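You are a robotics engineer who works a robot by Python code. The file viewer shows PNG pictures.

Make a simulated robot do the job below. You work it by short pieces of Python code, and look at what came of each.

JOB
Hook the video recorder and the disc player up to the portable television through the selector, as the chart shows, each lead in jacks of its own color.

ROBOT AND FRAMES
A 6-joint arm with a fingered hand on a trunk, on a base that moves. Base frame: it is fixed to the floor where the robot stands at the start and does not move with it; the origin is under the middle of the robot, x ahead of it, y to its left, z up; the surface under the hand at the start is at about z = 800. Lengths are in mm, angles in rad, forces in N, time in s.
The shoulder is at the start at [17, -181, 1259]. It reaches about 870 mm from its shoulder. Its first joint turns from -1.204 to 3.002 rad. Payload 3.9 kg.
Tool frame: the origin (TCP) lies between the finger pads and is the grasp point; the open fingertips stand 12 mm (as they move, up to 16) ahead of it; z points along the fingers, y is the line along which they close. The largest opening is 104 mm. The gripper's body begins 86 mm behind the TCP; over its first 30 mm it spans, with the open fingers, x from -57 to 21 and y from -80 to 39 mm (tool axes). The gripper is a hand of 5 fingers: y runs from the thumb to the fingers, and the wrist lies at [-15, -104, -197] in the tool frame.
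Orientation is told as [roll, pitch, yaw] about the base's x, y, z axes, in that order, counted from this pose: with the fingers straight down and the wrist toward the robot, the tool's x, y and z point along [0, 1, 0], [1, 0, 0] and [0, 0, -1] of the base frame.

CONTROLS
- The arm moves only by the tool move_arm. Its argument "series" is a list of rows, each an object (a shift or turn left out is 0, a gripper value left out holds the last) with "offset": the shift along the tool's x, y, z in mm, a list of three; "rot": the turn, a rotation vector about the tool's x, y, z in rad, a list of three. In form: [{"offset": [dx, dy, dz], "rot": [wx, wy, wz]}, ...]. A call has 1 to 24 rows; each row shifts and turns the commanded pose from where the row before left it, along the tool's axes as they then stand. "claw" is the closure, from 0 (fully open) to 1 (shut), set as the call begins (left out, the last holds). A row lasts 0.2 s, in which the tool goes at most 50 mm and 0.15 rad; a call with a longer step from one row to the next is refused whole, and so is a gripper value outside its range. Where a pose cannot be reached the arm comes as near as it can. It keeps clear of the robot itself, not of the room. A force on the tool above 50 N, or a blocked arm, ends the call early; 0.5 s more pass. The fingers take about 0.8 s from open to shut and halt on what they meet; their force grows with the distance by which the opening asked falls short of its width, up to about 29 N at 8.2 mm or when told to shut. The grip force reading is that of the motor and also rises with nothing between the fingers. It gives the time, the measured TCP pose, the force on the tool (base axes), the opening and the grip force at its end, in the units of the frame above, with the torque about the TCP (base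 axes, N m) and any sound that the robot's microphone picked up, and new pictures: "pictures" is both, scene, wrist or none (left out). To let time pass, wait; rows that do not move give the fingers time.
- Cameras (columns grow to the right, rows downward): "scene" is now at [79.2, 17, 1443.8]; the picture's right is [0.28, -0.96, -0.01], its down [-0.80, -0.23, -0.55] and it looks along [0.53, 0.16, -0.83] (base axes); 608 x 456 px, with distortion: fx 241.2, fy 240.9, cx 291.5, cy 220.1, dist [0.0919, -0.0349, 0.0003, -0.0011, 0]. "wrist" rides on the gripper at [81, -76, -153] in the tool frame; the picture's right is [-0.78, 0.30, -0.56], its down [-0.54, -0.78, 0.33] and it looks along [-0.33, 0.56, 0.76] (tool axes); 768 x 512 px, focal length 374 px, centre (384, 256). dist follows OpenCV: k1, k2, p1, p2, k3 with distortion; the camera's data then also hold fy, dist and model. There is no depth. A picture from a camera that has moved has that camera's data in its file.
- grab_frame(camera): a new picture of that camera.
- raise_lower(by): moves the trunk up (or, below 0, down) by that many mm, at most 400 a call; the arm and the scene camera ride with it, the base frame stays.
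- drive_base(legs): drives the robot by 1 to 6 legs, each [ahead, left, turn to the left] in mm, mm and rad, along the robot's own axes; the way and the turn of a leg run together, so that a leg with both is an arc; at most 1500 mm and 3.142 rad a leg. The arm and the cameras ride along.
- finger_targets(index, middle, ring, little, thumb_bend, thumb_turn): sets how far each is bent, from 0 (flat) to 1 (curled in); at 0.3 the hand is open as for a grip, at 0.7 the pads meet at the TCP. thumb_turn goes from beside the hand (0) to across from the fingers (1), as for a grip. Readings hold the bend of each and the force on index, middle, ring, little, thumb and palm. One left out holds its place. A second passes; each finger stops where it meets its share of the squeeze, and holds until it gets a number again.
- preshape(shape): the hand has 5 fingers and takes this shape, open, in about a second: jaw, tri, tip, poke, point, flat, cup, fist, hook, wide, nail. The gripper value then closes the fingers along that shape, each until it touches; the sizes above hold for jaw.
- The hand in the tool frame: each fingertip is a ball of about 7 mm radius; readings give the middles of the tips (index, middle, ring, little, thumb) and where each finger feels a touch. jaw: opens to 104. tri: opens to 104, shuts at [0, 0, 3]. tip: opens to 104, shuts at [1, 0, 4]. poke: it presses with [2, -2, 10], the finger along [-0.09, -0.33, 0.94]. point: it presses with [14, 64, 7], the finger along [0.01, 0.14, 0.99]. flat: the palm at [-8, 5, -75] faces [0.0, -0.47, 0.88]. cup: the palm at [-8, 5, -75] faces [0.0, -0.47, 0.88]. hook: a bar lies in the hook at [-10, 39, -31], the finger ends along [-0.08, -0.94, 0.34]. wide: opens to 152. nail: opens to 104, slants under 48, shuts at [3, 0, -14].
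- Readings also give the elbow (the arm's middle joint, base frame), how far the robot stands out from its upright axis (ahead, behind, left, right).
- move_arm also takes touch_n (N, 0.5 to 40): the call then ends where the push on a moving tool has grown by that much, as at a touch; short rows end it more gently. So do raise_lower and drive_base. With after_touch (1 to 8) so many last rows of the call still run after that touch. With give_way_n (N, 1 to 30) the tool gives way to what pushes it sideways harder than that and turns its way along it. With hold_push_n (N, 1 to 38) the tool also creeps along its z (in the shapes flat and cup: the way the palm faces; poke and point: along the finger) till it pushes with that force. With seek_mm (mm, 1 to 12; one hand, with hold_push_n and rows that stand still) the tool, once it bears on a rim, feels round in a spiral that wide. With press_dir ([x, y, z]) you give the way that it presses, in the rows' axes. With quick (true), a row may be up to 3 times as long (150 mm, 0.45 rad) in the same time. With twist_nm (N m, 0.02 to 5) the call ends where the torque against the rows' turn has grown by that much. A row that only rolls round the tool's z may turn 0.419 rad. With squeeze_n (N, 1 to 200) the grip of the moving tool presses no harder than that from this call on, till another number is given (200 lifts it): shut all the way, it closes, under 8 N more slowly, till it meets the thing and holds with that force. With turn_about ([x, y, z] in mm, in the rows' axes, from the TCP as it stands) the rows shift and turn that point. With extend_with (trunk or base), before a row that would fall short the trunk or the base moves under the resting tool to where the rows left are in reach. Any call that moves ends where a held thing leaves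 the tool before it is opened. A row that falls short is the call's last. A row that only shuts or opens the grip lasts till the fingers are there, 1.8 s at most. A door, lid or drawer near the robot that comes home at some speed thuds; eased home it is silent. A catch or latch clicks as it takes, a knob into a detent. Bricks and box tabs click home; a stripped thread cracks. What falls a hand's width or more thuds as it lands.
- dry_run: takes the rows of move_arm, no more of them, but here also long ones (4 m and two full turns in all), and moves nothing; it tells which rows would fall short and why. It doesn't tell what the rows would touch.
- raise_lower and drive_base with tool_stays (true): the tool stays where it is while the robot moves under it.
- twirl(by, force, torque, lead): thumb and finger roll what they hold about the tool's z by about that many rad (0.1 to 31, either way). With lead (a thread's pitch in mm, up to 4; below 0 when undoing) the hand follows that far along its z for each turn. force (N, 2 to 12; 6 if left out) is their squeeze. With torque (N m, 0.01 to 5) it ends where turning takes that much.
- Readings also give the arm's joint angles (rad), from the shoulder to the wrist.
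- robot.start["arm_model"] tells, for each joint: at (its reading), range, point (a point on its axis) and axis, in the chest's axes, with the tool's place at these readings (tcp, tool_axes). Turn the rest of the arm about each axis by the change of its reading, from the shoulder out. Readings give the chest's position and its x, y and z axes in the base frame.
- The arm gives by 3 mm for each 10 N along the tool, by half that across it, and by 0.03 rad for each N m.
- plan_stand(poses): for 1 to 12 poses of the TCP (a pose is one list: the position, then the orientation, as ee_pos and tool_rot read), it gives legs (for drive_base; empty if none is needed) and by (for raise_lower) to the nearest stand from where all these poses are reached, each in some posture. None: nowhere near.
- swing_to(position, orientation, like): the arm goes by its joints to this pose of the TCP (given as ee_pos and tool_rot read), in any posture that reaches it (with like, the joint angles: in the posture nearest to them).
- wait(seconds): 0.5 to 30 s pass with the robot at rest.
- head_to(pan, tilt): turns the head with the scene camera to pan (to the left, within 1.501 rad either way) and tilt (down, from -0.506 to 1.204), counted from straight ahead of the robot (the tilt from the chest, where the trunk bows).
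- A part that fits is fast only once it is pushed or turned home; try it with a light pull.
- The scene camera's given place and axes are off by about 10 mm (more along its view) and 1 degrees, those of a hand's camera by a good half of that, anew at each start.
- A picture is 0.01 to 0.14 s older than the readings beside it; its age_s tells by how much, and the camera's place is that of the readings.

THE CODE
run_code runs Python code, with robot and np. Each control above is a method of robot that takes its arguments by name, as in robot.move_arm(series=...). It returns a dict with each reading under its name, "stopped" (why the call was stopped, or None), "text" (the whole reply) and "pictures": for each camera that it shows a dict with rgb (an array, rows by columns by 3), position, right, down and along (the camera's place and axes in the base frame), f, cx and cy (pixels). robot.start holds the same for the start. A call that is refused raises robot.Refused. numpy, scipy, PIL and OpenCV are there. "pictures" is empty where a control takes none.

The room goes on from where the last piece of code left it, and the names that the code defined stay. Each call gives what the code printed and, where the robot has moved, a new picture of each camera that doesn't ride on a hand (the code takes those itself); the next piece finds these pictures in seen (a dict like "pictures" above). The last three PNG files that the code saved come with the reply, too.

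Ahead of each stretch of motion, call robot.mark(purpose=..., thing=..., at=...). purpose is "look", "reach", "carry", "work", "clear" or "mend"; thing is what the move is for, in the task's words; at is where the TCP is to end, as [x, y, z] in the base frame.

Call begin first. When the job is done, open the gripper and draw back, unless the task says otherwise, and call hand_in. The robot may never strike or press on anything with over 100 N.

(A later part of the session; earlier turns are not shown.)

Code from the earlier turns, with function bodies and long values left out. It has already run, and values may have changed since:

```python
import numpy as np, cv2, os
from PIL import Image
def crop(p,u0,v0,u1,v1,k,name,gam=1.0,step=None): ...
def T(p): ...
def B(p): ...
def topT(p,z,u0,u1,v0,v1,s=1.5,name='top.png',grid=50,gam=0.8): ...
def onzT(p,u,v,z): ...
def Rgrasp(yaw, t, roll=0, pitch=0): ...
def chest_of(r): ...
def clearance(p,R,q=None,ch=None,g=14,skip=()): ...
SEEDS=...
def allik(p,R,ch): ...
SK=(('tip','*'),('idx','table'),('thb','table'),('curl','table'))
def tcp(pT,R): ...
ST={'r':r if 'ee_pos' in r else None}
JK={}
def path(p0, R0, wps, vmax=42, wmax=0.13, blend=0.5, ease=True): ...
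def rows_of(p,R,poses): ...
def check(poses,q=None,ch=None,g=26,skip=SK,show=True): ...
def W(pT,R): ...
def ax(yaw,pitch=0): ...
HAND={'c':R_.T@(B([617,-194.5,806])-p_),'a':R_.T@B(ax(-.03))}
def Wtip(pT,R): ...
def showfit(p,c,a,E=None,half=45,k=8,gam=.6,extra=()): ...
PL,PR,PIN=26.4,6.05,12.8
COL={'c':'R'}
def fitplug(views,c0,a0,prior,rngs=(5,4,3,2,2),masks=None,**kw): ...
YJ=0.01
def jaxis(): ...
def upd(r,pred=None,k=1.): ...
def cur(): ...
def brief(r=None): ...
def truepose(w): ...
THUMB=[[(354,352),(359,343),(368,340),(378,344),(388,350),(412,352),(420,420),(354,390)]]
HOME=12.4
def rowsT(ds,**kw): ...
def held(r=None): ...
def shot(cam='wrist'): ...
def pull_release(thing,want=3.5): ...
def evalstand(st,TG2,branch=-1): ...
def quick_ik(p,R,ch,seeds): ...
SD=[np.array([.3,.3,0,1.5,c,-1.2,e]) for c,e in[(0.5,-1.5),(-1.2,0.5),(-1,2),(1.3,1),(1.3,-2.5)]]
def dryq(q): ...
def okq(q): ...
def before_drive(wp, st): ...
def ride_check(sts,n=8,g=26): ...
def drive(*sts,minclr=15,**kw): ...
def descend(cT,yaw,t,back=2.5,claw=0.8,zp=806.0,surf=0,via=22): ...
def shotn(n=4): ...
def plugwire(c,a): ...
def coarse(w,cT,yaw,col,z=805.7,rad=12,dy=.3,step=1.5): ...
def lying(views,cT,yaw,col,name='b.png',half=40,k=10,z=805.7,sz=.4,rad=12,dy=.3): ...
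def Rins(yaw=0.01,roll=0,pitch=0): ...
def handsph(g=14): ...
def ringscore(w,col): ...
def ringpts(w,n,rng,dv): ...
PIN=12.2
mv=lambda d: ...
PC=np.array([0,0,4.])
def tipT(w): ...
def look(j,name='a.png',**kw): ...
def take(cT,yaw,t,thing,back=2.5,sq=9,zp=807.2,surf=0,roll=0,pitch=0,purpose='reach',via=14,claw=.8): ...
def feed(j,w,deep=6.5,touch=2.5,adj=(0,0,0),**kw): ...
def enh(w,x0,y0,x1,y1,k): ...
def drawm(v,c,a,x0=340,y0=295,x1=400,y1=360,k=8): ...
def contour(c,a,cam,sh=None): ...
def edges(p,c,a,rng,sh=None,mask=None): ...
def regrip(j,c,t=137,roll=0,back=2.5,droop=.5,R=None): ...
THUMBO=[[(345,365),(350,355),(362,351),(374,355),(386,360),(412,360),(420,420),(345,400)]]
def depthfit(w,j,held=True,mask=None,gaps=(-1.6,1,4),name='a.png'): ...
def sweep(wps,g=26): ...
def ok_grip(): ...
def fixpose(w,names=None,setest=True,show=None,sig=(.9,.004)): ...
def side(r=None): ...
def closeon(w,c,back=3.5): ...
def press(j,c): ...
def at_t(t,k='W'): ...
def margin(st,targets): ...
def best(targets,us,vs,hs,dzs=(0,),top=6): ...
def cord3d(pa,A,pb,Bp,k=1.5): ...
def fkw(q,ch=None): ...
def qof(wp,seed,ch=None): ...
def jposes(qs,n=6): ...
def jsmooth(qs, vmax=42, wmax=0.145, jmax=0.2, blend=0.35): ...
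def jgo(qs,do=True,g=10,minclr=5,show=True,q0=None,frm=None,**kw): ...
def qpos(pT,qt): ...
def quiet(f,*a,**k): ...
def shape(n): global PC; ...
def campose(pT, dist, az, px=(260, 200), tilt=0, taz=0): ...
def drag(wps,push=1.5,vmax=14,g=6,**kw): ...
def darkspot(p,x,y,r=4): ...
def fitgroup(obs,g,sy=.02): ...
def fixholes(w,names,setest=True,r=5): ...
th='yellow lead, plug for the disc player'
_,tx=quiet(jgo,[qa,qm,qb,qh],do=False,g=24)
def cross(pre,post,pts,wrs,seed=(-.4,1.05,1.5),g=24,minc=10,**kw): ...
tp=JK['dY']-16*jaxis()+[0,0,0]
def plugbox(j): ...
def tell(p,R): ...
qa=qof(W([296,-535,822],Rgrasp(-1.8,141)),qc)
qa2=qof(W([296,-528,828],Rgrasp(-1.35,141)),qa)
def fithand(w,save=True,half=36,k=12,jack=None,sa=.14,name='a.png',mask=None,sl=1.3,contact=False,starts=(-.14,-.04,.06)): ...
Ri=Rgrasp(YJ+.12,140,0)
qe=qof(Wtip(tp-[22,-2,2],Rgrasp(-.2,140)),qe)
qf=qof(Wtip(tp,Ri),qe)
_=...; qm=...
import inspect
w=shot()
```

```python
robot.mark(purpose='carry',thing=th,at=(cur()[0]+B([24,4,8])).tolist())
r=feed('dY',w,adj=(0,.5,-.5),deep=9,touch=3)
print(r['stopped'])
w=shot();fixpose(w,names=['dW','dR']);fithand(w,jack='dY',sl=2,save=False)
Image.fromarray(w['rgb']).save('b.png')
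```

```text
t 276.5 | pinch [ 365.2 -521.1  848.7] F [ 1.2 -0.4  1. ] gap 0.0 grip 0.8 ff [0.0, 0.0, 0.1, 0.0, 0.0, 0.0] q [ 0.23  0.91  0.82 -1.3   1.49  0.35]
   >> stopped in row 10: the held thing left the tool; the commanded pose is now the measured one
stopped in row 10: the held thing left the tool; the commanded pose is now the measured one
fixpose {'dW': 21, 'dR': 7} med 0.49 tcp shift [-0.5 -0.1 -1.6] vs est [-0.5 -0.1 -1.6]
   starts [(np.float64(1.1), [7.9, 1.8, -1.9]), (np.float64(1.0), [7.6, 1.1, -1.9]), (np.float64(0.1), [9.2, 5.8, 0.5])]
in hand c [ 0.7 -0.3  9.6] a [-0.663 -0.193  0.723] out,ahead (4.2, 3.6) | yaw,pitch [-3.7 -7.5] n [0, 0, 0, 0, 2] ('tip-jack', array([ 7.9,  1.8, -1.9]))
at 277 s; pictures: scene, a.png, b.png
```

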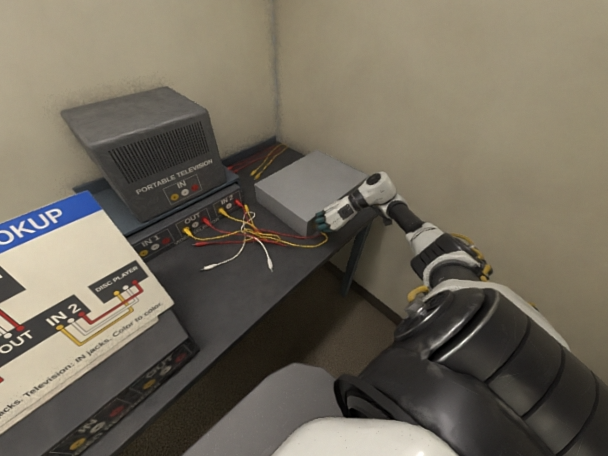

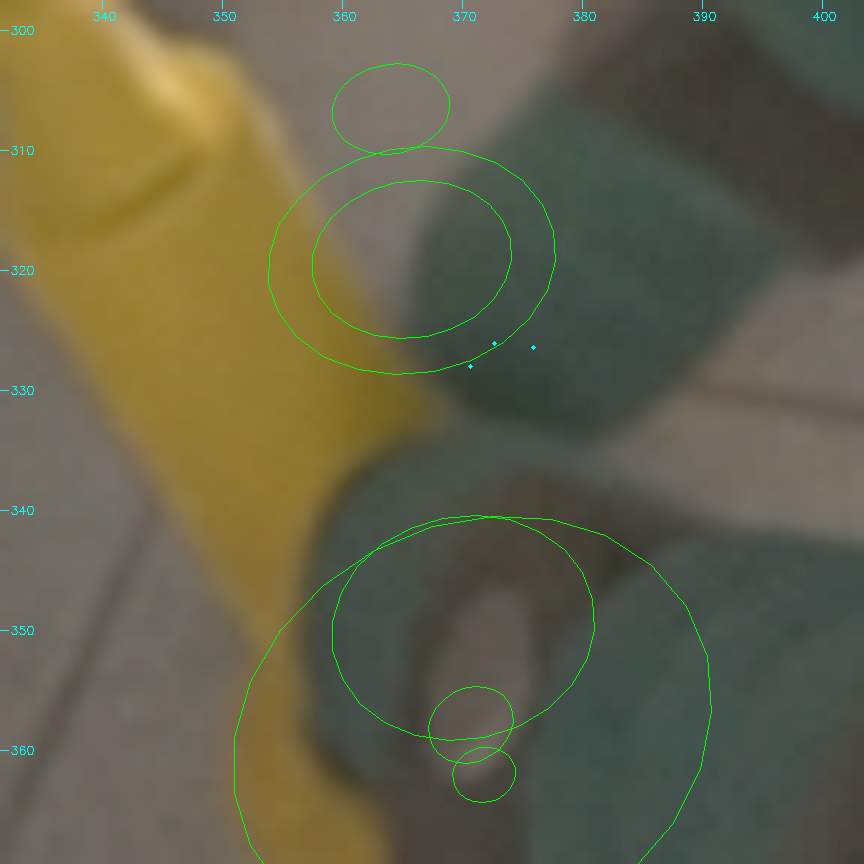

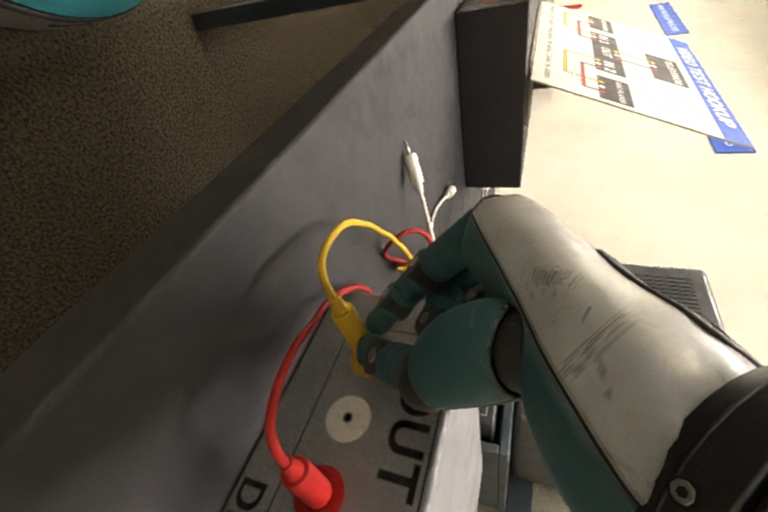

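```python
print(PL,PIN,HOME,PC)
im=Image.fromarray(w['rgb']).crop((290,260,410,400)).resize((840,980),Image.BICUBIC);im.save('a.png')
```

```text
26.4 12.2 12.4 [0. 0. 4.]
at 277 s; pictures: a.png
```

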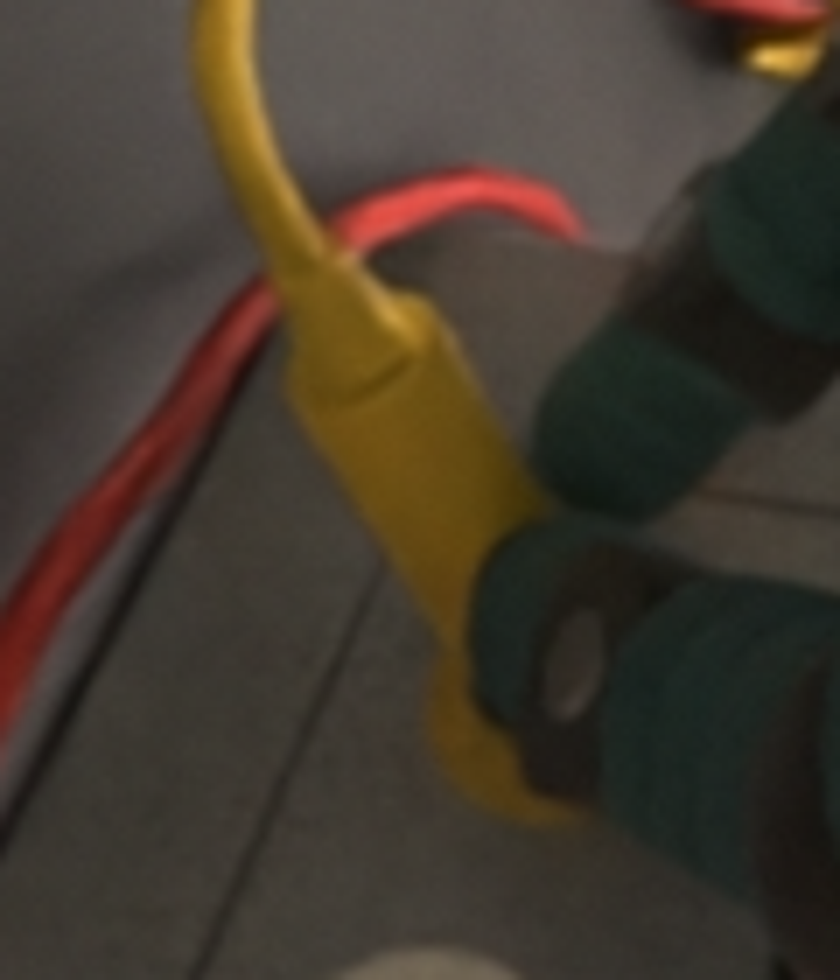

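```python
import io,contextlib
def hangfit(w,j,mask=None,name='a.png',pitches=(5,15,25,35),yaws=(-12,0,12),gaps=(3,8)):
    p,R=truepose(w);J=B(JK[j]);ja=B(jaxis());COL['c']=j[-1];out=[]
    for pt in pitches:
      for yw in yaws:
        for g_ in gaps:
            a0=B(ax(YJ+np.radians(yw),np.radians(pt)));c0=J-(14+g_)*a0
            def prior(c,a):
                d=J-c;return np.r_[(d-(d@a)*a)/.8,(d@a-14-g_)/3.,(a-a0)/.2]
            c,a,_,E=fitplug([w],c0,a0,prior,masks=[THUMBO if mask is None else mask],rngs=(5,3,2));out.append((E[0][2].sum(),c,a,E))
    out.sort(key=lambda o:-o[0])
    for n,c,a,E in out[:5]:
        aT=T(a);print(round(n,1),'gap',round((J-c)@a-14,1),'yaw,pitch',np.degrees([np.arctan2(aT[1],aT[0]),np.arcsin(aT[2])]).round(1),T(c).round(1))
    n,c,a,E=out[0];th_=np.linspace(0,2*np.pi,25)[:,None]
    Image.fromarray(showfit(w,c,a,E[0],40,11,extra=[B(JK[j]+12*(np.cos(th_)*[0,1,0]+np.sin(th_)*[0,0,1]))])).save(name);return c,a
print(ax(0,.3))
c,a=hangfit(w,'dY',mask=THUMB)
```

```text
[0.955 0.    0.296]
38.0 gap 9.2 yaw,pitch [-8.8 16.1] [ 363.1 -521.3  834.3]
37.8 gap 8.8 yaw,pitch [-9.6 16.9] [ 363.6 -521.1  834.2]
37.5 gap 8.8 yaw,pitch [-8.5 15.8] [ 363.5 -521.5  834.6]
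37.5 gap 8.1 yaw,pitch [-12.2  19.1] [ 364.7 -520.4  833.6]
36.8 gap 9.3 yaw,pitch [-8.  15.3] [ 362.9 -521.6  834.6]
at 277 s; pictures: a.png
```

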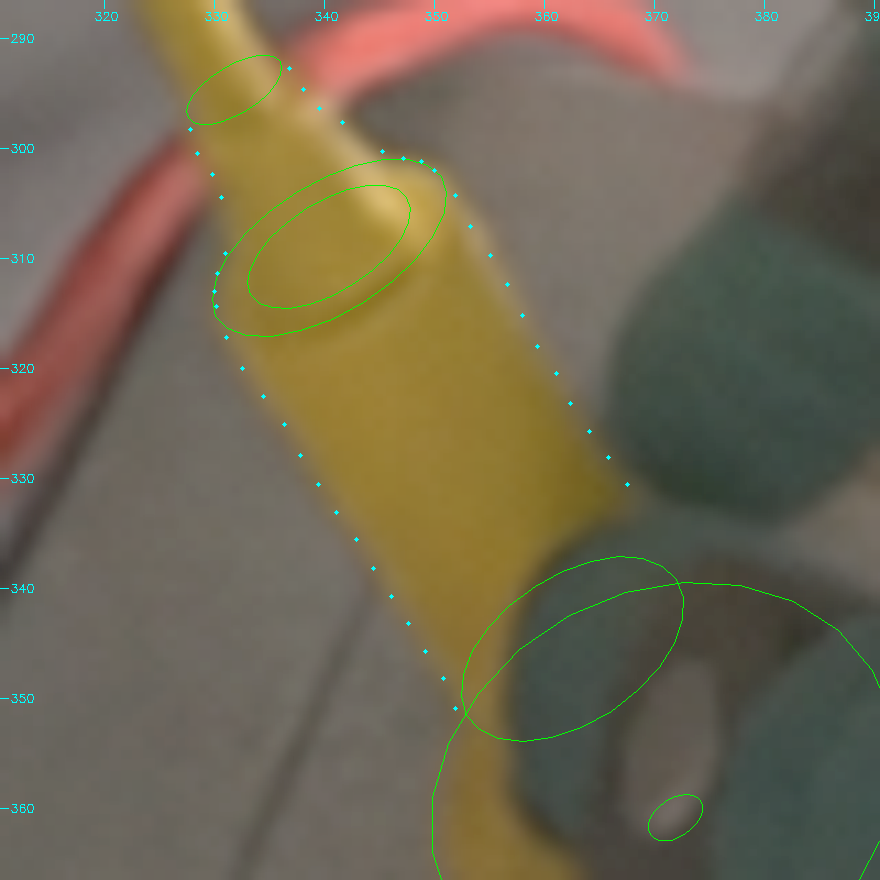

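```python
R=Rgrasp(YJ,138,0);gp=T(c)-2.5*T(a)
p0,R0=cur();ps=path(p0,R0,[W(gp,R)],vmax=4,wmax=.05,ease=False);print(len(ps),check(ps,g=10,show=False))
```

```text
4 (np.float64(0.0006940952272049214), 17.0, array([ 0.093,  0.911,  0.   ,  0.9  , -1.176,  1.311,  0.364]))
at 277 s; pictures: none, as the robot has not moved
```

```python
robot.mark(purpose='mend',thing=th,at=W(gp,R)[0].tolist())
p0,R0=cur();ps=[(p0,R0),(p0,R0)]+path(p0,R0,[W(gp,R)],vmax=4,wmax=.05,ease=False)
r=robot.move_arm(series=rows_of(p0,R0,ps),claw=.81);upd(r,W(gp,R),.2);brief()
w=shot();fixpose(w,names=['dW','dR']);Image.fromarray(w['rgb']).save('b.png')
c,a=hangfit(w,'dY',pitches=(10,20,30),yaws=(-10,0),gaps=(9,))
```

```text
t 279.5 | pinch [ 361.2 -520.7  834.7] F [ 0.4 -0.1 -0.7] gap 20.3 grip 0.1 ff [0.0, 0.0, 0.0, 0.0, 0.0, 0.0] q [ 0.09  0.92  0.92 -1.17  1.3   0.38]
fixpose {'dW': 16, 'dR': 5} med 0.3 tcp shift [-0.7  0.4 -1.5] vs est [-0.3  0.6 -0.6]
52.1 gap 10.4 yaw,pitch [-6.5 13.2] [ 361.5 -522.   835.3]
52.1 gap 10.1 yaw,pitch [-6.9 13.5] [ 361.8 -521.9  835.2]
52.1 gap 10.2 yaw,pitch [-6.9 13.6] [ 361.8 -521.8  835.2]
51.1 gap 10.3 yaw,pitch [-6.8 13.4] [ 361.7 -521.9  835.2]
45.1 gap 10.2 yaw,pitch [-6.6 13.1] [ 361.7 -522.   835.3]
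at 279 s; pictures: scene, b.png, a.png
```

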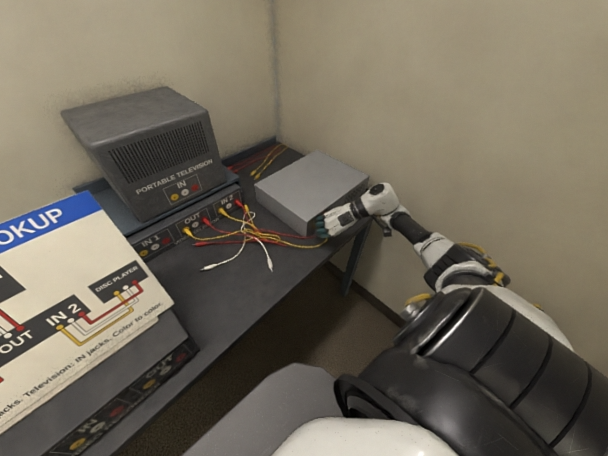

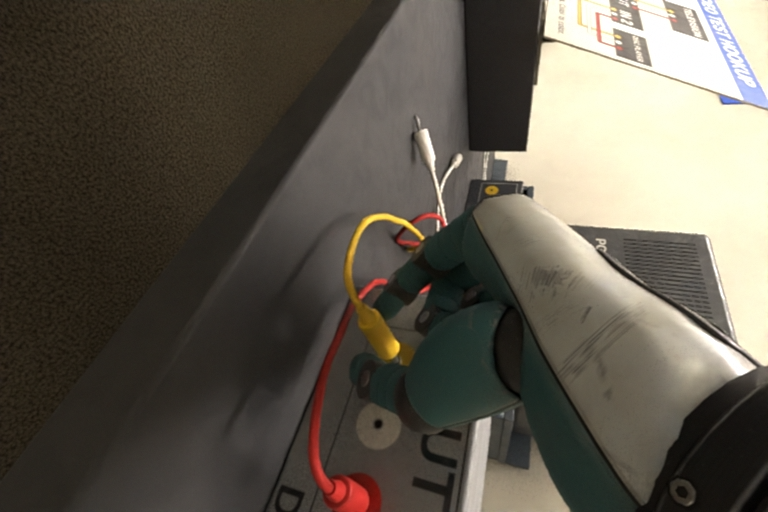

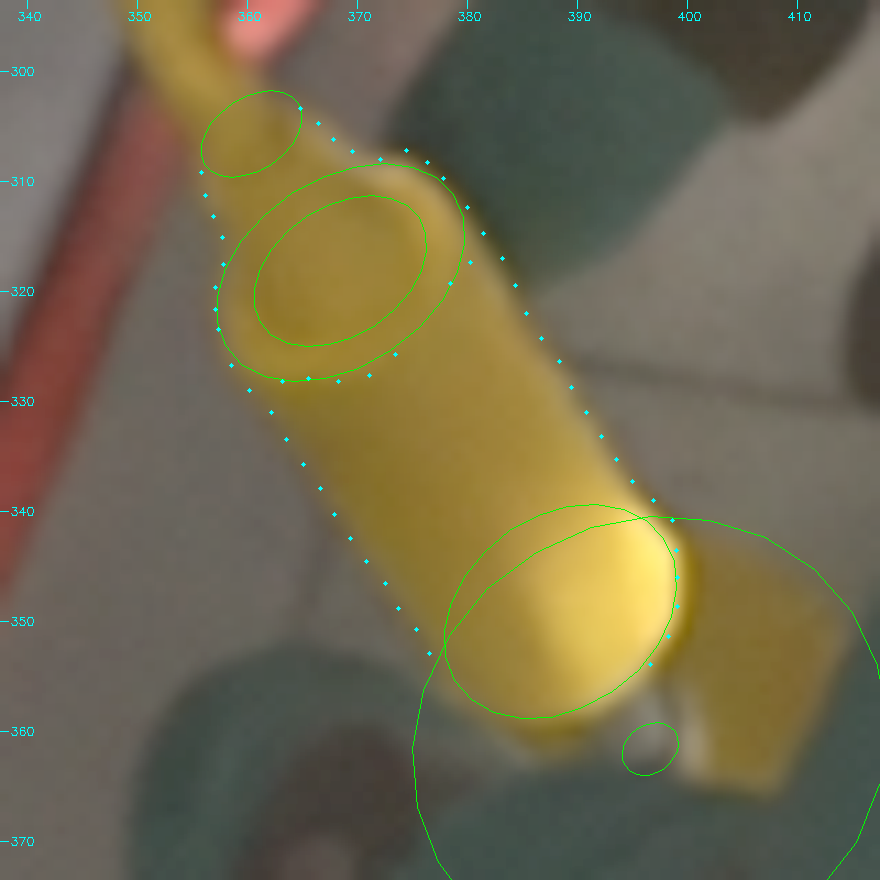

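```python
closeon(w,c-B([0,0,1.0]),back=2.5)
cT=T(c);J=JK['dY'];ja=jaxis();s=np.linalg.norm(J-cT);m=(J-(s-1.5)*ja)-cT+[0,0,.5];print(m.round(1))
robot.mark(purpose='work',thing=th,at=(cur()[0]+B(m+4*ja)).tolist())
r=rowsT([m/3]*3+[ja*2,ja*2],touch_n=4);print(r['stopped'])
w=shot();fixpose(w,names=['dW','dR']);c,a=depthfit(w,'dY',held=held(),gaps=(3,6,9))
```

```text
t 280.0 | pinch [ 360.1 -520.8  836.3] F [-0.4 -0.6  0.4] gap 20.3 grip 0.1 ff [0.1, 0.0, 0.0, 0.0, 0.0, 0.0] q [ 0.07  0.92  0.93 -1.16  1.3   0.38]
t 281.6 | pinch [ 360.2 -520.9  836.2] F [-0.2  0.   0.4] gap 10.3 grip 9.1 ff [7.6, 0.1, 0.0, 0.1, 7.7, 0.0] q [ 0.07  0.92  0.93 -1.16  1.3   0.38]
   >> touch: [[0.7, 5.4, 4.0], -, -, -, [0.9, -6.2, 2.7]]
[ 0.7 -2.8  6.3]
t 283.5 | pinch [ 363.3 -524.3  842.3] F [-2.1  1.4 -0.8] gap 10.2 grip 9.0 ff [8.6, 0.0, 0.0, 0.0, 7.4, 0.0] q [ 0.09  0.93  0.92 -1.17  1.31  0.39]
   >> touch: [[1.5, 5.9, 3.9], -, -, -, [1.4, -5.9, 2.5]]
   >> stopped in row 5: the force on the tool changed by as much as was asked; the commanded pose now lies on the row's line, as far along as the tool got
stopped in row 5: the force on the tool changed by as much as was asked; the commanded pose now lies on the row's line, as far along as the tool got
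fixpose {'dW': 16, 'dR': 9} med 0.5 tcp shift [-0.2  0.4 -0. ] vs est [-0.2  0.4 -0. ]
dY gap 5.9 yaw,pitch [0.9 4.8] centre [ 365.3 -524.6  839.5] pinch [ 363.1 -523.9  842.3] out,ahead (3.0, 2.0) y -0.8 n 41 rear px [367.2 323.7]
at 283 s; pictures: scene, a.png
```

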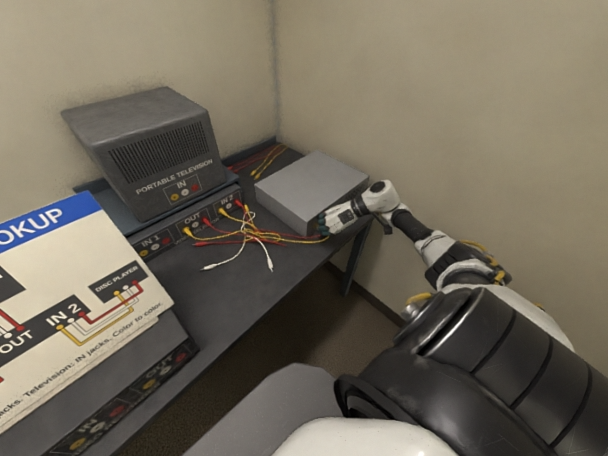

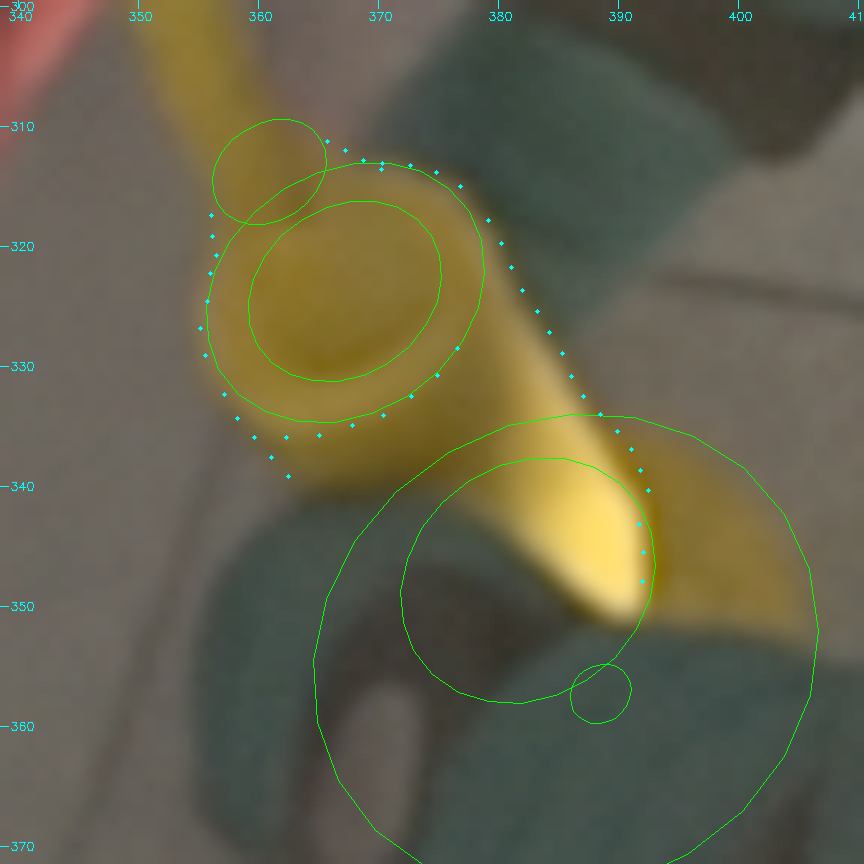

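```python
robot.mark(purpose='work',thing=th+', press home',at=(cur()[0]+B(8*jaxis())).tolist())
ok=press('dY',c)
w=shot();fixpose(w,names=['dW','dR']);c,a=depthfit(w,'dY',held=held())
```

```text
t 284.7 | pinch [ 368.7 -523.8  845. ] F [-8.7  1.4 -1.2] gap 8.9 grip 12.4 ff [12.4, 0.0, 0.0, 0.0, 11.0, 0.0] q [ 0.13  0.92  0.9  -1.2   1.33  0.4 ]
   >> touch: [[1.0, 6.2, 3.7], -, -, -, [3.2, -6.0, 2.6]]
t 285.6 | pinch [ 373.  -522.1  844. ] F [-8.5  1.5 -0.5] gap 8.4 grip 12.6 ff [12.0, 0.1, 0.1, 0.0, 11.4, 0.1] q [ 0.15  0.91  0.89 -1.22  1.33  0.4 ]
   >> touch: [[1.3, 5.7, 4.4], -, -, -, [3.5, -6.2, 2.5]]
   >> heard: snap
SNAP 8.5
fixpose {'dW': 17, 'dR': 10} med 0.4 tcp shift [-0.3 -0.2 -0.6] vs est [-5.3  0.8  0.2]
dY gap -1.6 yaw,pitch [-1.1  2.4] centre [ 372.7 -523.8  840.5] pinch [ 372.7 -522.3  843.4] out,ahead (2.9, -0.1) y -1.5 n 42 rear px [365.2 319.8]
at 286 s; pictures: scene, a.png
```

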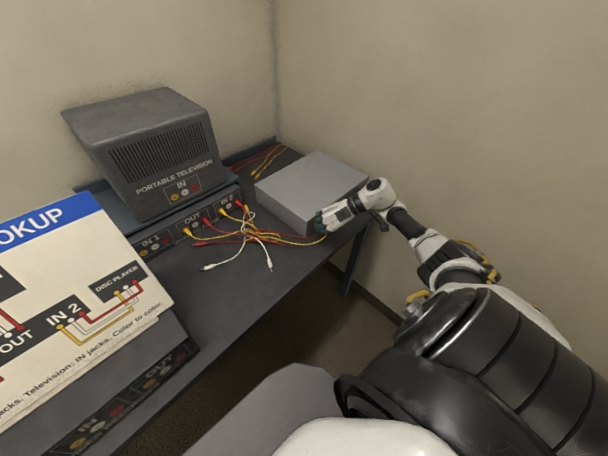

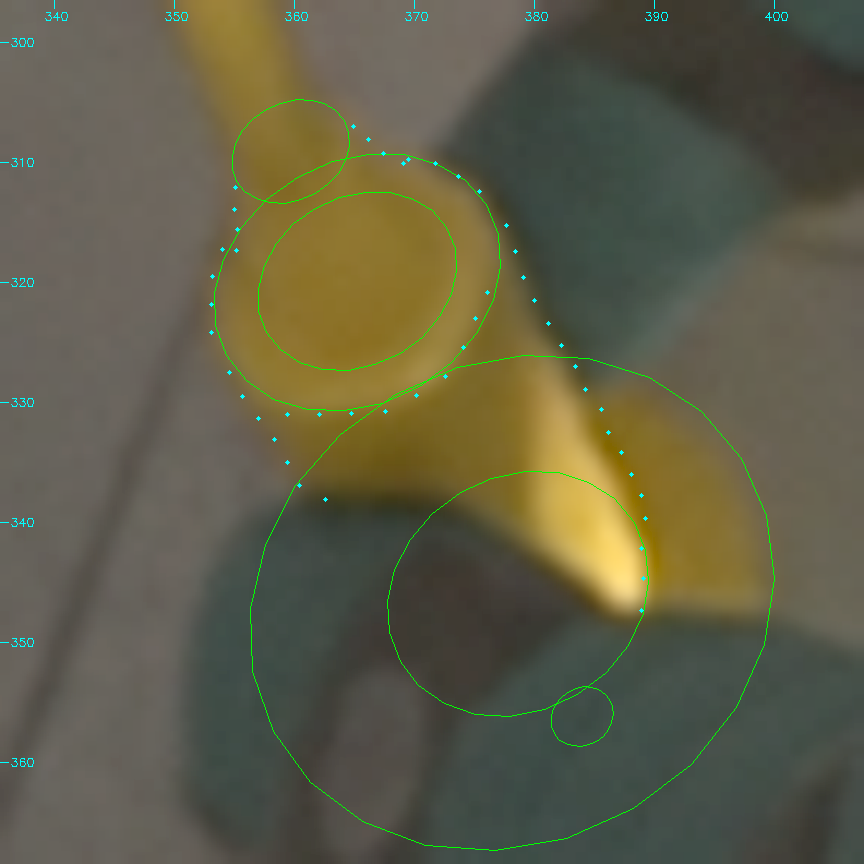

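```python
pull_release(th);plugbox('dY')
s=shot('scene');Image.fromarray(s['rgb']).crop((150,150,370,300)).resize((1320,900),Image.BICUBIC).save('a.png')
```

```text
t 286.7 | pinch [ 370.4 -523.3  843.3] F [ 2.   0.1 -0.5] gap 7.7 grip 10.1 ff [5.0, 0.0, 0.1, 0.0, 5.1, 0.0] q [ 0.12  0.92  0.92 -1.19  1.31  0.4 ]
   >> touch: [[1.6, 6.0, 4.3], -, -, -, [-0.2, -5.6, 3.6]]
PULL 2.0
t 288.1 | pinch [ 367.8 -524.   843.2] F [-0.4  0.1  0.5] gap 20.3 grip 0.0 ff [0.1, 0.0, 0.0, 0.0, 0.0, 0.1] q [ 0.11  0.92  0.92 -1.19  1.31  0.39]
at 288 s; pictures: scene, a.png
```

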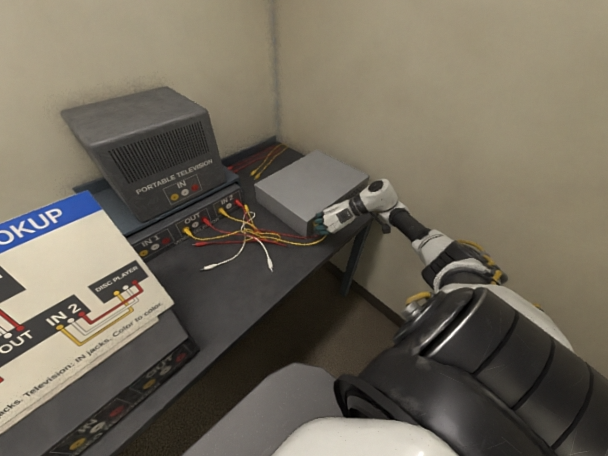

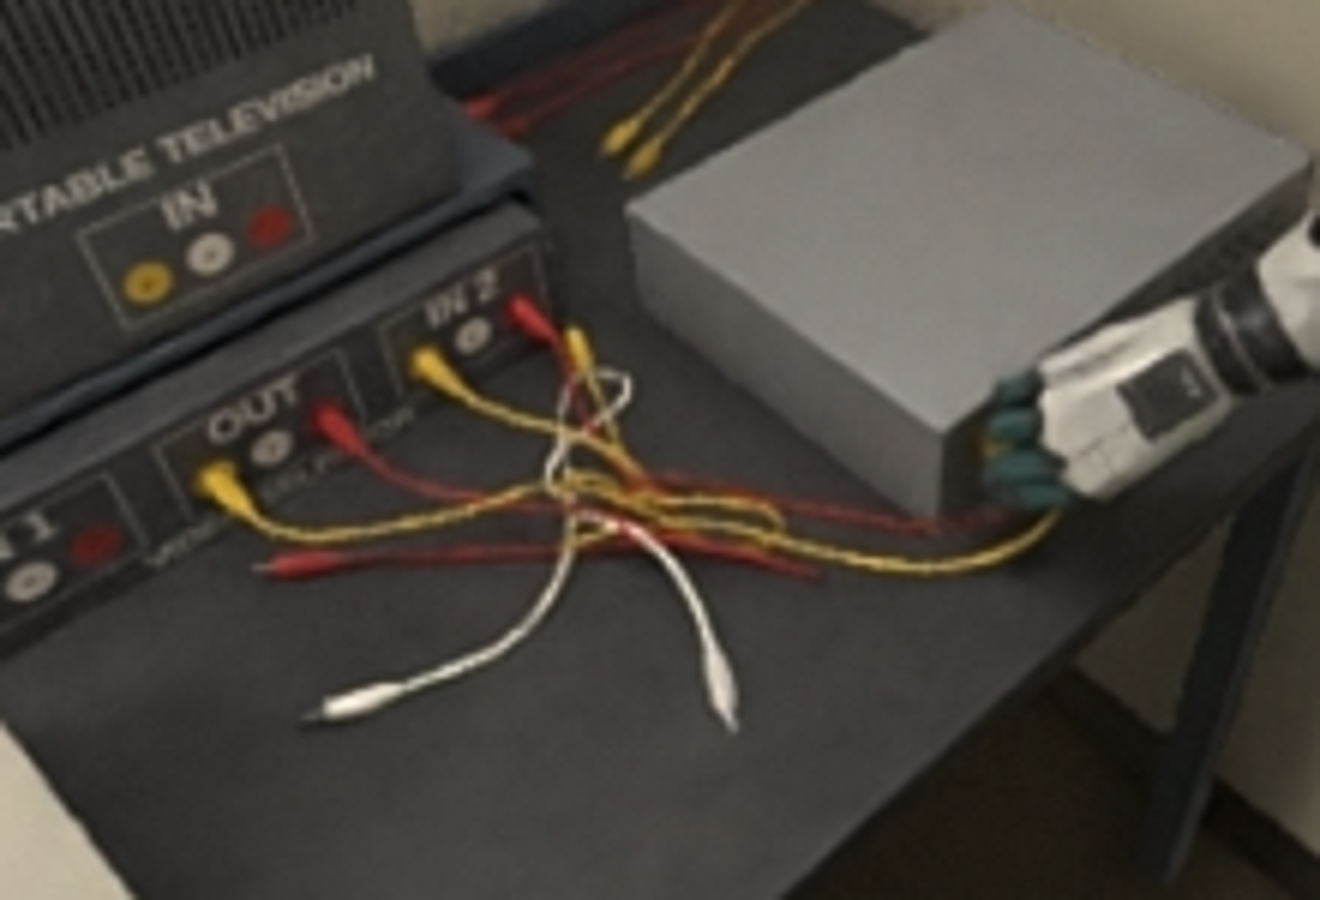

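```python
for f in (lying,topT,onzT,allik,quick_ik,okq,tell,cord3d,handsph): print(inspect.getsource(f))
w=shot();fixpose(w,names=['dW','dR'],setest=False)
for uv in [(150+720/6,150+680/6),(150+735/6,150+730/6),(150+712/6,150+645/6),(150+360/6,150+700/6),(150+305/6,150+717/6),(150+590/6,150+500/6),(150+620/6,150+378/6),(150+920/6,150+570/6)]: print(uv,onzT(s,uv,805).round(0))
```

```text
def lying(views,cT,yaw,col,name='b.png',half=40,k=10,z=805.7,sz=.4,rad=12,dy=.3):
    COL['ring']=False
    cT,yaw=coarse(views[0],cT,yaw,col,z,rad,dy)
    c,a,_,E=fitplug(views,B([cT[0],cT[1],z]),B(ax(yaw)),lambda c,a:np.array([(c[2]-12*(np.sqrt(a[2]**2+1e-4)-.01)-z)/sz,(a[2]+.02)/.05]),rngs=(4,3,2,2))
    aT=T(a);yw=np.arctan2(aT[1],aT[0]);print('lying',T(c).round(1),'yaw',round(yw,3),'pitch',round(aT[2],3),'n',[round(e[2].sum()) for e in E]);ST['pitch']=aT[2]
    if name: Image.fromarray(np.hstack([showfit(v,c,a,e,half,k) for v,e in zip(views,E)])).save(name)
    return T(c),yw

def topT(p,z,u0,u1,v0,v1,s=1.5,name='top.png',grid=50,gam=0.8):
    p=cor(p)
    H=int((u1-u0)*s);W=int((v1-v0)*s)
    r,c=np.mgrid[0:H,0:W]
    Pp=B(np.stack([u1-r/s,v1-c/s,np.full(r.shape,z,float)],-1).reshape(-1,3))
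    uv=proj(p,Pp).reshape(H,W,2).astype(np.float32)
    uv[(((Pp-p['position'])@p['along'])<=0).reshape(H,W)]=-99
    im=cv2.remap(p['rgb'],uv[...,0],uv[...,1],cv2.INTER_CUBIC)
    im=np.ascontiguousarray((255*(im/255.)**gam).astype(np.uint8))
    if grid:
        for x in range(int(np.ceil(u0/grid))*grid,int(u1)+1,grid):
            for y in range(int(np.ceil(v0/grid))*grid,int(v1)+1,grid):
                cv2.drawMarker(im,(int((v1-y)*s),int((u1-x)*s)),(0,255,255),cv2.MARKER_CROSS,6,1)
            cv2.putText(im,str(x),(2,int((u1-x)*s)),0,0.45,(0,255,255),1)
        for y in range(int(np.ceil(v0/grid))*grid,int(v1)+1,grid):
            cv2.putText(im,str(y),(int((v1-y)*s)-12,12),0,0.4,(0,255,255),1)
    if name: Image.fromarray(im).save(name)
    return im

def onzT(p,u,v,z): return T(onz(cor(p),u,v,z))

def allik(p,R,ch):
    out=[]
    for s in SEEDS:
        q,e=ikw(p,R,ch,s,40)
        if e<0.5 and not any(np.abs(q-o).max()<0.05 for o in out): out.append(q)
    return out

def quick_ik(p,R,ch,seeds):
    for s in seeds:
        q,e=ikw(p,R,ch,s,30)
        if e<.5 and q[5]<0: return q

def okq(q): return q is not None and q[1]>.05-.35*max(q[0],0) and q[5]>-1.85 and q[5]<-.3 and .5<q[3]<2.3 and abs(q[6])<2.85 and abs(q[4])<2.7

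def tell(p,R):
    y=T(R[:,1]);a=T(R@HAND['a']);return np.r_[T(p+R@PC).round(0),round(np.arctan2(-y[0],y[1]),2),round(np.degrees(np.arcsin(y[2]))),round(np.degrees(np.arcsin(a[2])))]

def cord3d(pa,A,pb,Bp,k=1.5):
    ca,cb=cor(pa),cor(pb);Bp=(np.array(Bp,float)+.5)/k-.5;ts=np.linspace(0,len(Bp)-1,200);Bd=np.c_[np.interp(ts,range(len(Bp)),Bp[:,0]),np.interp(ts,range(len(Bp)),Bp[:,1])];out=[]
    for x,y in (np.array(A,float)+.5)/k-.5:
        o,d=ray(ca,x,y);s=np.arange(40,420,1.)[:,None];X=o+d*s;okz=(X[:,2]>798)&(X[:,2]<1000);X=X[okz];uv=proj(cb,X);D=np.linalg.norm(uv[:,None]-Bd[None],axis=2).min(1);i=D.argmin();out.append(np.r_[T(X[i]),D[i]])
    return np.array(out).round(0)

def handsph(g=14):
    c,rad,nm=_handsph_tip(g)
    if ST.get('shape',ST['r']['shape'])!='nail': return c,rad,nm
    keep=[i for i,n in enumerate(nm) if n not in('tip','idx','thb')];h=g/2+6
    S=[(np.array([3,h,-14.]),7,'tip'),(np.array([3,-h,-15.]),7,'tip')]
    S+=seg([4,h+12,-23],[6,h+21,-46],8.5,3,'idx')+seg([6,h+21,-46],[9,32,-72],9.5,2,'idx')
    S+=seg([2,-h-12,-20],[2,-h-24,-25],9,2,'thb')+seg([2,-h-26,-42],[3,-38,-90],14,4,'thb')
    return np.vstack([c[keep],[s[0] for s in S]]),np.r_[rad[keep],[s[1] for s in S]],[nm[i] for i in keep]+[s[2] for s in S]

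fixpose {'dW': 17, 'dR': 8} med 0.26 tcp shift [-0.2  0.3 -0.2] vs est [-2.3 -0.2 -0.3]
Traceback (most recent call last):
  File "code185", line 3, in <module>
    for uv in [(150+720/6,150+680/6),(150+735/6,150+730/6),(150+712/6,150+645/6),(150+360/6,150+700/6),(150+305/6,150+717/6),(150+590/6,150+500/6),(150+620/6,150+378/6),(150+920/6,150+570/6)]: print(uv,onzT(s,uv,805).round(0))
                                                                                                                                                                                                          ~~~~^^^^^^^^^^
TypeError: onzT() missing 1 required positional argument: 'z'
at 288 s; pictures: none, as the robot has not moved
```

```python
for uv in [(150+720/6,150+680/6),(150+735/6,150+730/6),(150+712/6,150+645/6),(150+360/6,150+700/6),(150+305/6,150+717/6),(150+590/6,150+500/6),(150+620/6,150+378/6),(150+920/6,150+570/6)]: print(uv,onzT(s,uv[0]-.5,uv[1]-.5,805).round(0))
topT(s,803,270,700,-620,-60,s=2,name='a.png');topT(w,803,270,700,-620,-60,s=2,name='b.png')
```

```text
(270.0, 263.3333333333333) [ 396. -323.  805.]
(272.5, 271.6666666666667) [ 367. -309.  805.]
(268.6666666666667, 257.5) [ 416. -334.  805.]
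(210.0, 266.6666666666667) [ 518. -180.  805.]
(200.83333333333334, 269.5) [ 528. -155.  805.]
(248.33333333333331, 233.33333333333331) [ 546. -348.  805.]
(253.33333333333331, 213.0) [ 616. -424.  805.]
(303.33333333333337, 245.0) [ 374. -452.  805.]
at 288 s; pictures: a.png, b.png
```

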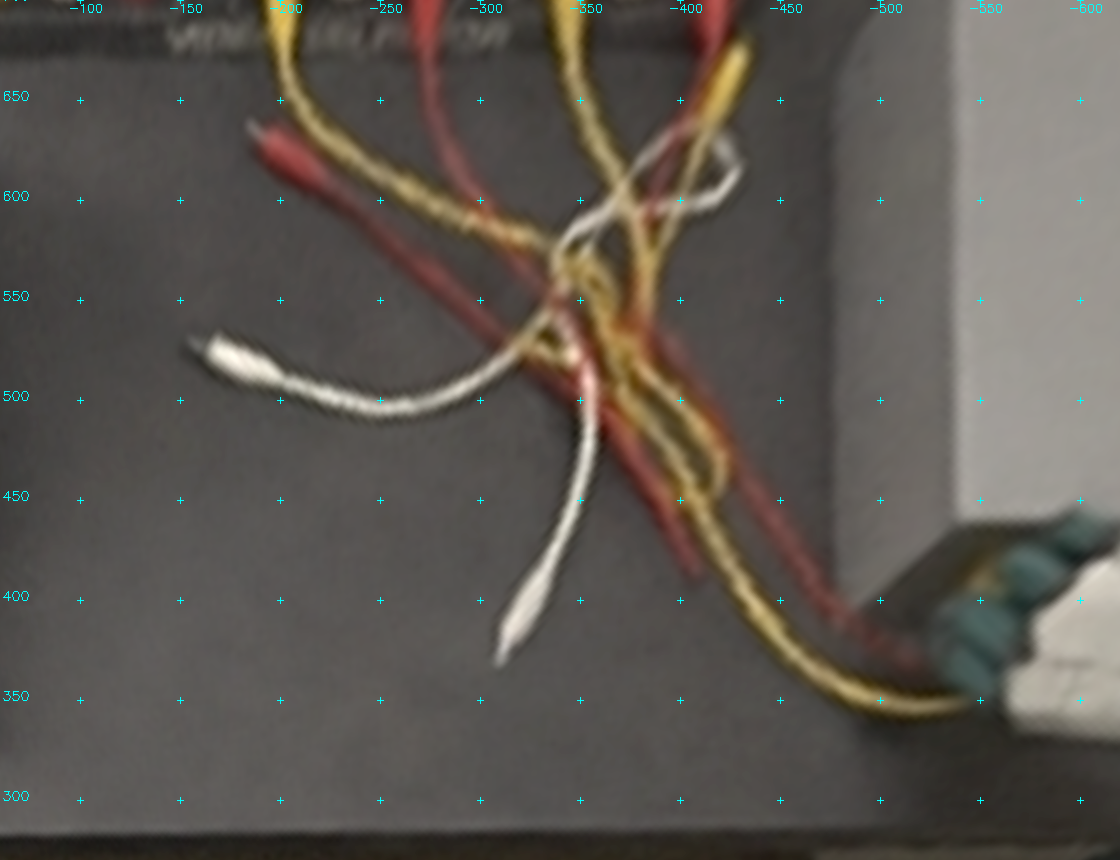

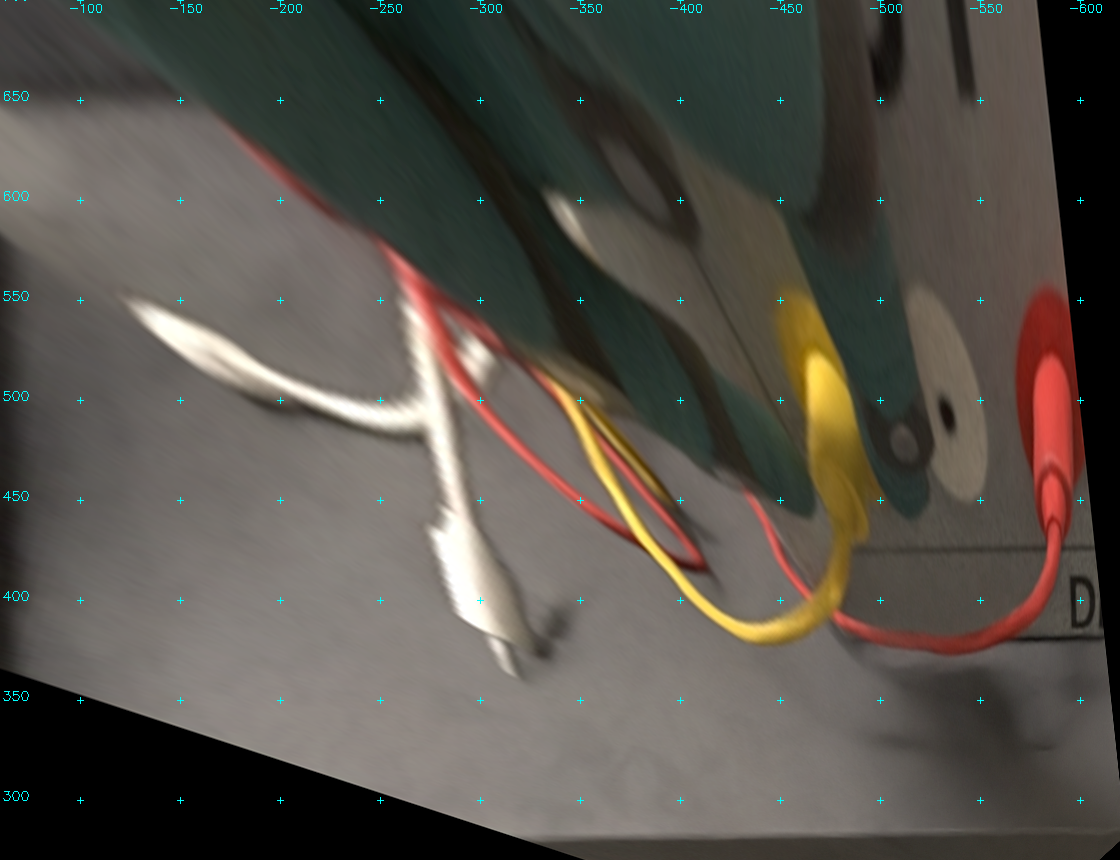

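```python
print([ (j['range']) for j in robot.start['arm_model']['joints']] if 'joints' in robot.start['arm_model'] else robot.start['arm_model'].keys())
ch=chest_of(ST['r'])
def ikl(pT,yaw,t,ro=0,ch=None,g=20):
    ch=ch or chest_of(ST['r']);R=Rgrasp(yaw,t,ro);p=tcp(np.array(pT,float),R)
    qs=allik(p,R,ch);print(pT,round(yaw,2),t,ro,[(q[[0,1,3,4,5,6]].round(2).tolist(),clearance(p,R,q,ch,g,SK)[0]) for q in qs])
for t in (135,120,100,91,89,75,60,45): ikl([388,-318,808],2.75,t)
print()
for yaw in (2.4,2.75,3.14,3.6,4.1,4.7,5.3,5.8,6.28):
    for t in (135,110): ikl([315,-200,808],yaw,t)
```

```text
dict_keys(['at', 'range', 'point', 'axis', 'slides', 'tcp', 'tool_axes'])
[388, -318, 808] 2.75 135 0 []
[388, -318, 808] 2.75 120 0 []
[388, -318, 808] 2.75 100 0 []
[388, -318, 808] 2.75 91 0 []
[388, -318, 808] 2.75 89 0 []
[388, -318, 808] 2.75 75 0 []
[388, -318, 808] 2.75 60 0 []
[388, -318, 808] 2.75 45 0 []

[315, -200, 808] 2.4 135 0 []
[315, -200, 808] 2.4 110 0 []
[315, -200, 808] 2.75 135 0 []
[315, -200, 808] 2.75 110 0 []
[315, -200, 808] 3.14 135 0 []
[315, -200, 808] 3.14 110 0 []
[315, -200, 808] 3.6 135 0 []
[315, -200, 808] 3.6 110 0 []
[315, -200, 808] 4.1 135 0 []
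[315, -200, 808] 4.1 110 0 []
[315, -200, 808] 4.7 135 0 []
[315, -200, 808] 4.7 110 0 []
[315, -200, 808] 5.3 135 0 []
[315, -200, 808] 5.3 110 0 [([-0.54, -0.26, 1.78, -2.27, -0.18, 0.73], (14.0, 'palm', 'table')), ([-0.56, -0.23, 2.09, 2.45, 0.22, 2.3], (14.0, 'palm', 'table'))]
[315, -200, 808] 5.8 135 0 [([-0.44, -0.19, 2.26, 0.37, -0.97, -1.69], (46.0, 'palm', 'table')), ([-0.43, 0.37, 2.05, -2.46, 0.64, 1.68], (46.0, 'palm', 'table'))]
[315, -200, 808] 5.8 110 0 [([-0.59, -0.18, 2.17, 0.8, -0.46, -2.36], (25.0, 'palm', 'table')), ([-0.57, -0.04, 1.81, -1.37, 0.29, -0.11], (25.0, 'palm', 'table'))]
[315, -200, 808] 6.28 135 0 [([-0.37, 0.27, 2.23, 0.93, -1.09, -1.85], (52.0, 'palm', 'table')), ([-0.34, 0.5, 1.85, -1.81, 0.85, 0.96], (52.0, 'palm', 'table'))]
[315, -200, 808] 6.28 110 0 [([-0.52, 0.36, 2.13, 1.41, -0.62, -2.54], (41.0, 'palm', 'table')), ([-0.48, 0.31, 1.71, -1.27, 0.68, -0.03], (41.0, 'palm', 'table'))]
at 288 s; pictures: none, as the robot has not moved
```

```python
print(robot.start['arm_model']['range']); print(SEEDS,SD)
def lim_ok(q): return q[1]>=.05-.35*max(q[0],0) and q[5]>=-2.0
def ymap(pT,ts=(135,110,91,70,45),ch=None,yaws=np.arange(-3.0,3.2,.3),ro=0,g=20,minc=5):
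    ch=ch or chest_of(ST['r']);print(pT,'   '+' '.join('%4.1f'%y for y in yaws))
    for t in ts:
        row=[]
        for y in yaws:
            R=Rgrasp(y,t,ro);p=tcp(np.array(pT,float),R);qs=[q for q in allik(p,R,ch) if lim_ok(q) and clearance(p,R,q,ch,g,SK)[0][0]>minc]
            row.append('%4s'%(''.join(sorted({'-' if q[5]<0 else '+' for q in qs})) or '.'))
        print(' '*len(str(pT)),'%3d'%t,' '.join(row))
for pT in ([388,-318,808],[310,-120,808],[330,-400,808],[450,-200,808]): ymap(pT)
```

```text
[[-1.15192, 2.96706], [-0.40143, 2.56563], [0.0, 0.0], [0.03491, 2.51327], [-2.86234, 2.86234], [-2.00713, 2.00713], [-3.00197, 3.00197]]
[array([ 0.5,  0.3,  0. ,  1.3,  0. , -1. ,  0. ]), array([0.5, 0.3, 0. , 1.3, 0. , 1. , 0. ]), array([ 0.5,  0.3,  0. ,  1.3,  1.5, -1. , -1.5]), array([ 0.5,  0.3,  0. ,  1.3,  1.5,  1. , -1.5]), array([ 0.5,  0.3,  0. ,  1.3, -1.5, -1. ,  1.5]), array([ 0.5,  0.3,  0. ,  1.3, -1.5,  1. ,  1.5]), array([ 0.5,  0.3,  0. ,  1.3,  1.5, -1. ,  1.5]), array([0.5, 0.3, 0. , 1.3, 1.5, 1. , 1.5]), array([ 0.5,  0.3,  0. ,  1.3, -1.5, -1. , -1.5]), array([ 0.5,  0.3,  0. ,  1.3, -1.5,  1. , -1.5]), array([0.5, 0.3, 0. , 1.3, 2.6, 1. , 0. ]), array([ 0.5,  0.3,  0. ,  1.3, -2.6,  1. ,  0. ]), array([ 0.5,  0.3,  0. ,  1.3,  2.6, -1. ,  0. ]), array([ 0.5,  0.3,  0. ,  1.3, -2.6, -1. ,  0. ])] [array([ 0.3,  0.3,  0. ,  1.5,  0.5, -1.2, -1.5]), array([ 0.3,  0.3,  0. ,  1.5, -1.2, -1.2,  0.5]), array([ 0.3,  0.3,  0. ,  1.5, -1. , -1.2,  2. ]), array([ 0.3,  0.3,  0. ,  1.5,  1.3, -1.2,  1. ]), array([ 0.3,  0.3,  0. ,  1.5,  1.3, -1.2, -2.5])]
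[388, -318, 808]    -3.0 -2.7 -2.4 -2.1 -1.8 -1.5 -1.2 -0.9 -0.6 -0.3 -0.0  0.3  0.6  0.9  1.2  1.5  1.8  2.1  2.4  2.7  3.0
                 135    -    +    .    .    .    +    .    +   +-   +-   +-   +-   +-    .    .    .    .    .    .    .    .
                 110    .    .    .    .    .    .    .    +   +-   +-   +-   +-    .    .    .    .    .    .    .    .    .
                  91    .    .    .    .    .    .    .    .    .    .    .    .    .    .    .    .    .    .    .    .    .
                  70    .    .    .    .    .    .    .    .    .    .    .    .    .    .    .    .    .    .    .    .    .
                  45    .    .    .    .    .    .    .    .    .    .    +    .    -   +-    -   +-   +-    .    .    .    .
[310, -120, 808]    -3.0 -2.7 -2.4 -2.1 -1.8 -1.5 -1.2 -0.9 -0.6 -0.3 -0.0  0.3  0.6  0.9  1.2  1.5  1.8  2.1  2.4  2.7  3.0
                 135    .    .    .    .    .    .    .    .    .    +    +    +   +-   +-    .    .    .    .    .    .    .
                 110    .    .    .    .    .    .    .    .    .    .    +   +-   +-    .    .    .    .    .    .    .    .
                  91    .    .    .    .    .    .    .    .    .    .    -   +-    +    .    .    .    .    .    .    .    .
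                  70    .    .    .    .    .    .    .    .    .    .    .    .    .    .    .    .    .    .    .    .    .
                  45    .    .    .    .    .    .    .    .    .    .    .    .    .    .    +    .   +-   +-   +-    +    .
[330, -400, 808]    -3.0 -2.7 -2.4 -2.1 -1.8 -1.5 -1.2 -0.9 -0.6 -0.3 -0.0  0.3  0.6  0.9  1.2  1.5  1.8  2.1  2.4  2.7  3.0
                 135    -   +-    +    .    .    .    -   +-   +-   +-   +-   +-   +-   +-    .    .    .    .    .    .    .
                 110    .    .    .    .    .    +   +-    -   +-    +    +    +    +    .    .    .    .    .    .    .    .
                  91    .    .    .    .    .    .    .    .    .    +   +-   +-    -    .    .    .    .    .    .    .    .
                  70    .    .    .    .    .    .    .    .    .    +   +-   +-    .    .    .    .    .    .    .    .    .
                  45    .    .    .    .    .    .    .    +    +    +   +-    -    -    -   +-   +-    .    .    .    .    .
[450, -200, 808]    -3.0 -2.7 -2.4 -2.1 -1.8 -1.5 -1.2 -0.9 -0.6 -0.3 -0.0  0.3  0.6  0.9  1.2  1.5  1.8  2.1  2.4  2.7  3.0
                 135    .    .    .    .    .    .    .    .    +    +   +-   +-   +-   +-    +    .    .    .    .    .    .
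                 110    .    .    .    .    .    .    .    .    .    +    .    .    .    .    .    .    .    .    .    .    .
                  91    .    .    .    .    .    .    .    .    .    .    .    .    .    .    .    .    .    .    .    .    .
                  70    .    .    .    .    .    .    .    .    .    .    .    .    .    .    .    .    .    .    .    .    .
                  45    .    .    .    .    .    .    .    .    .    .    .    .    .    +   +-   +-   +-   +-    -    .    .
at 288 s; pictures: none, as the robot has not moved
```

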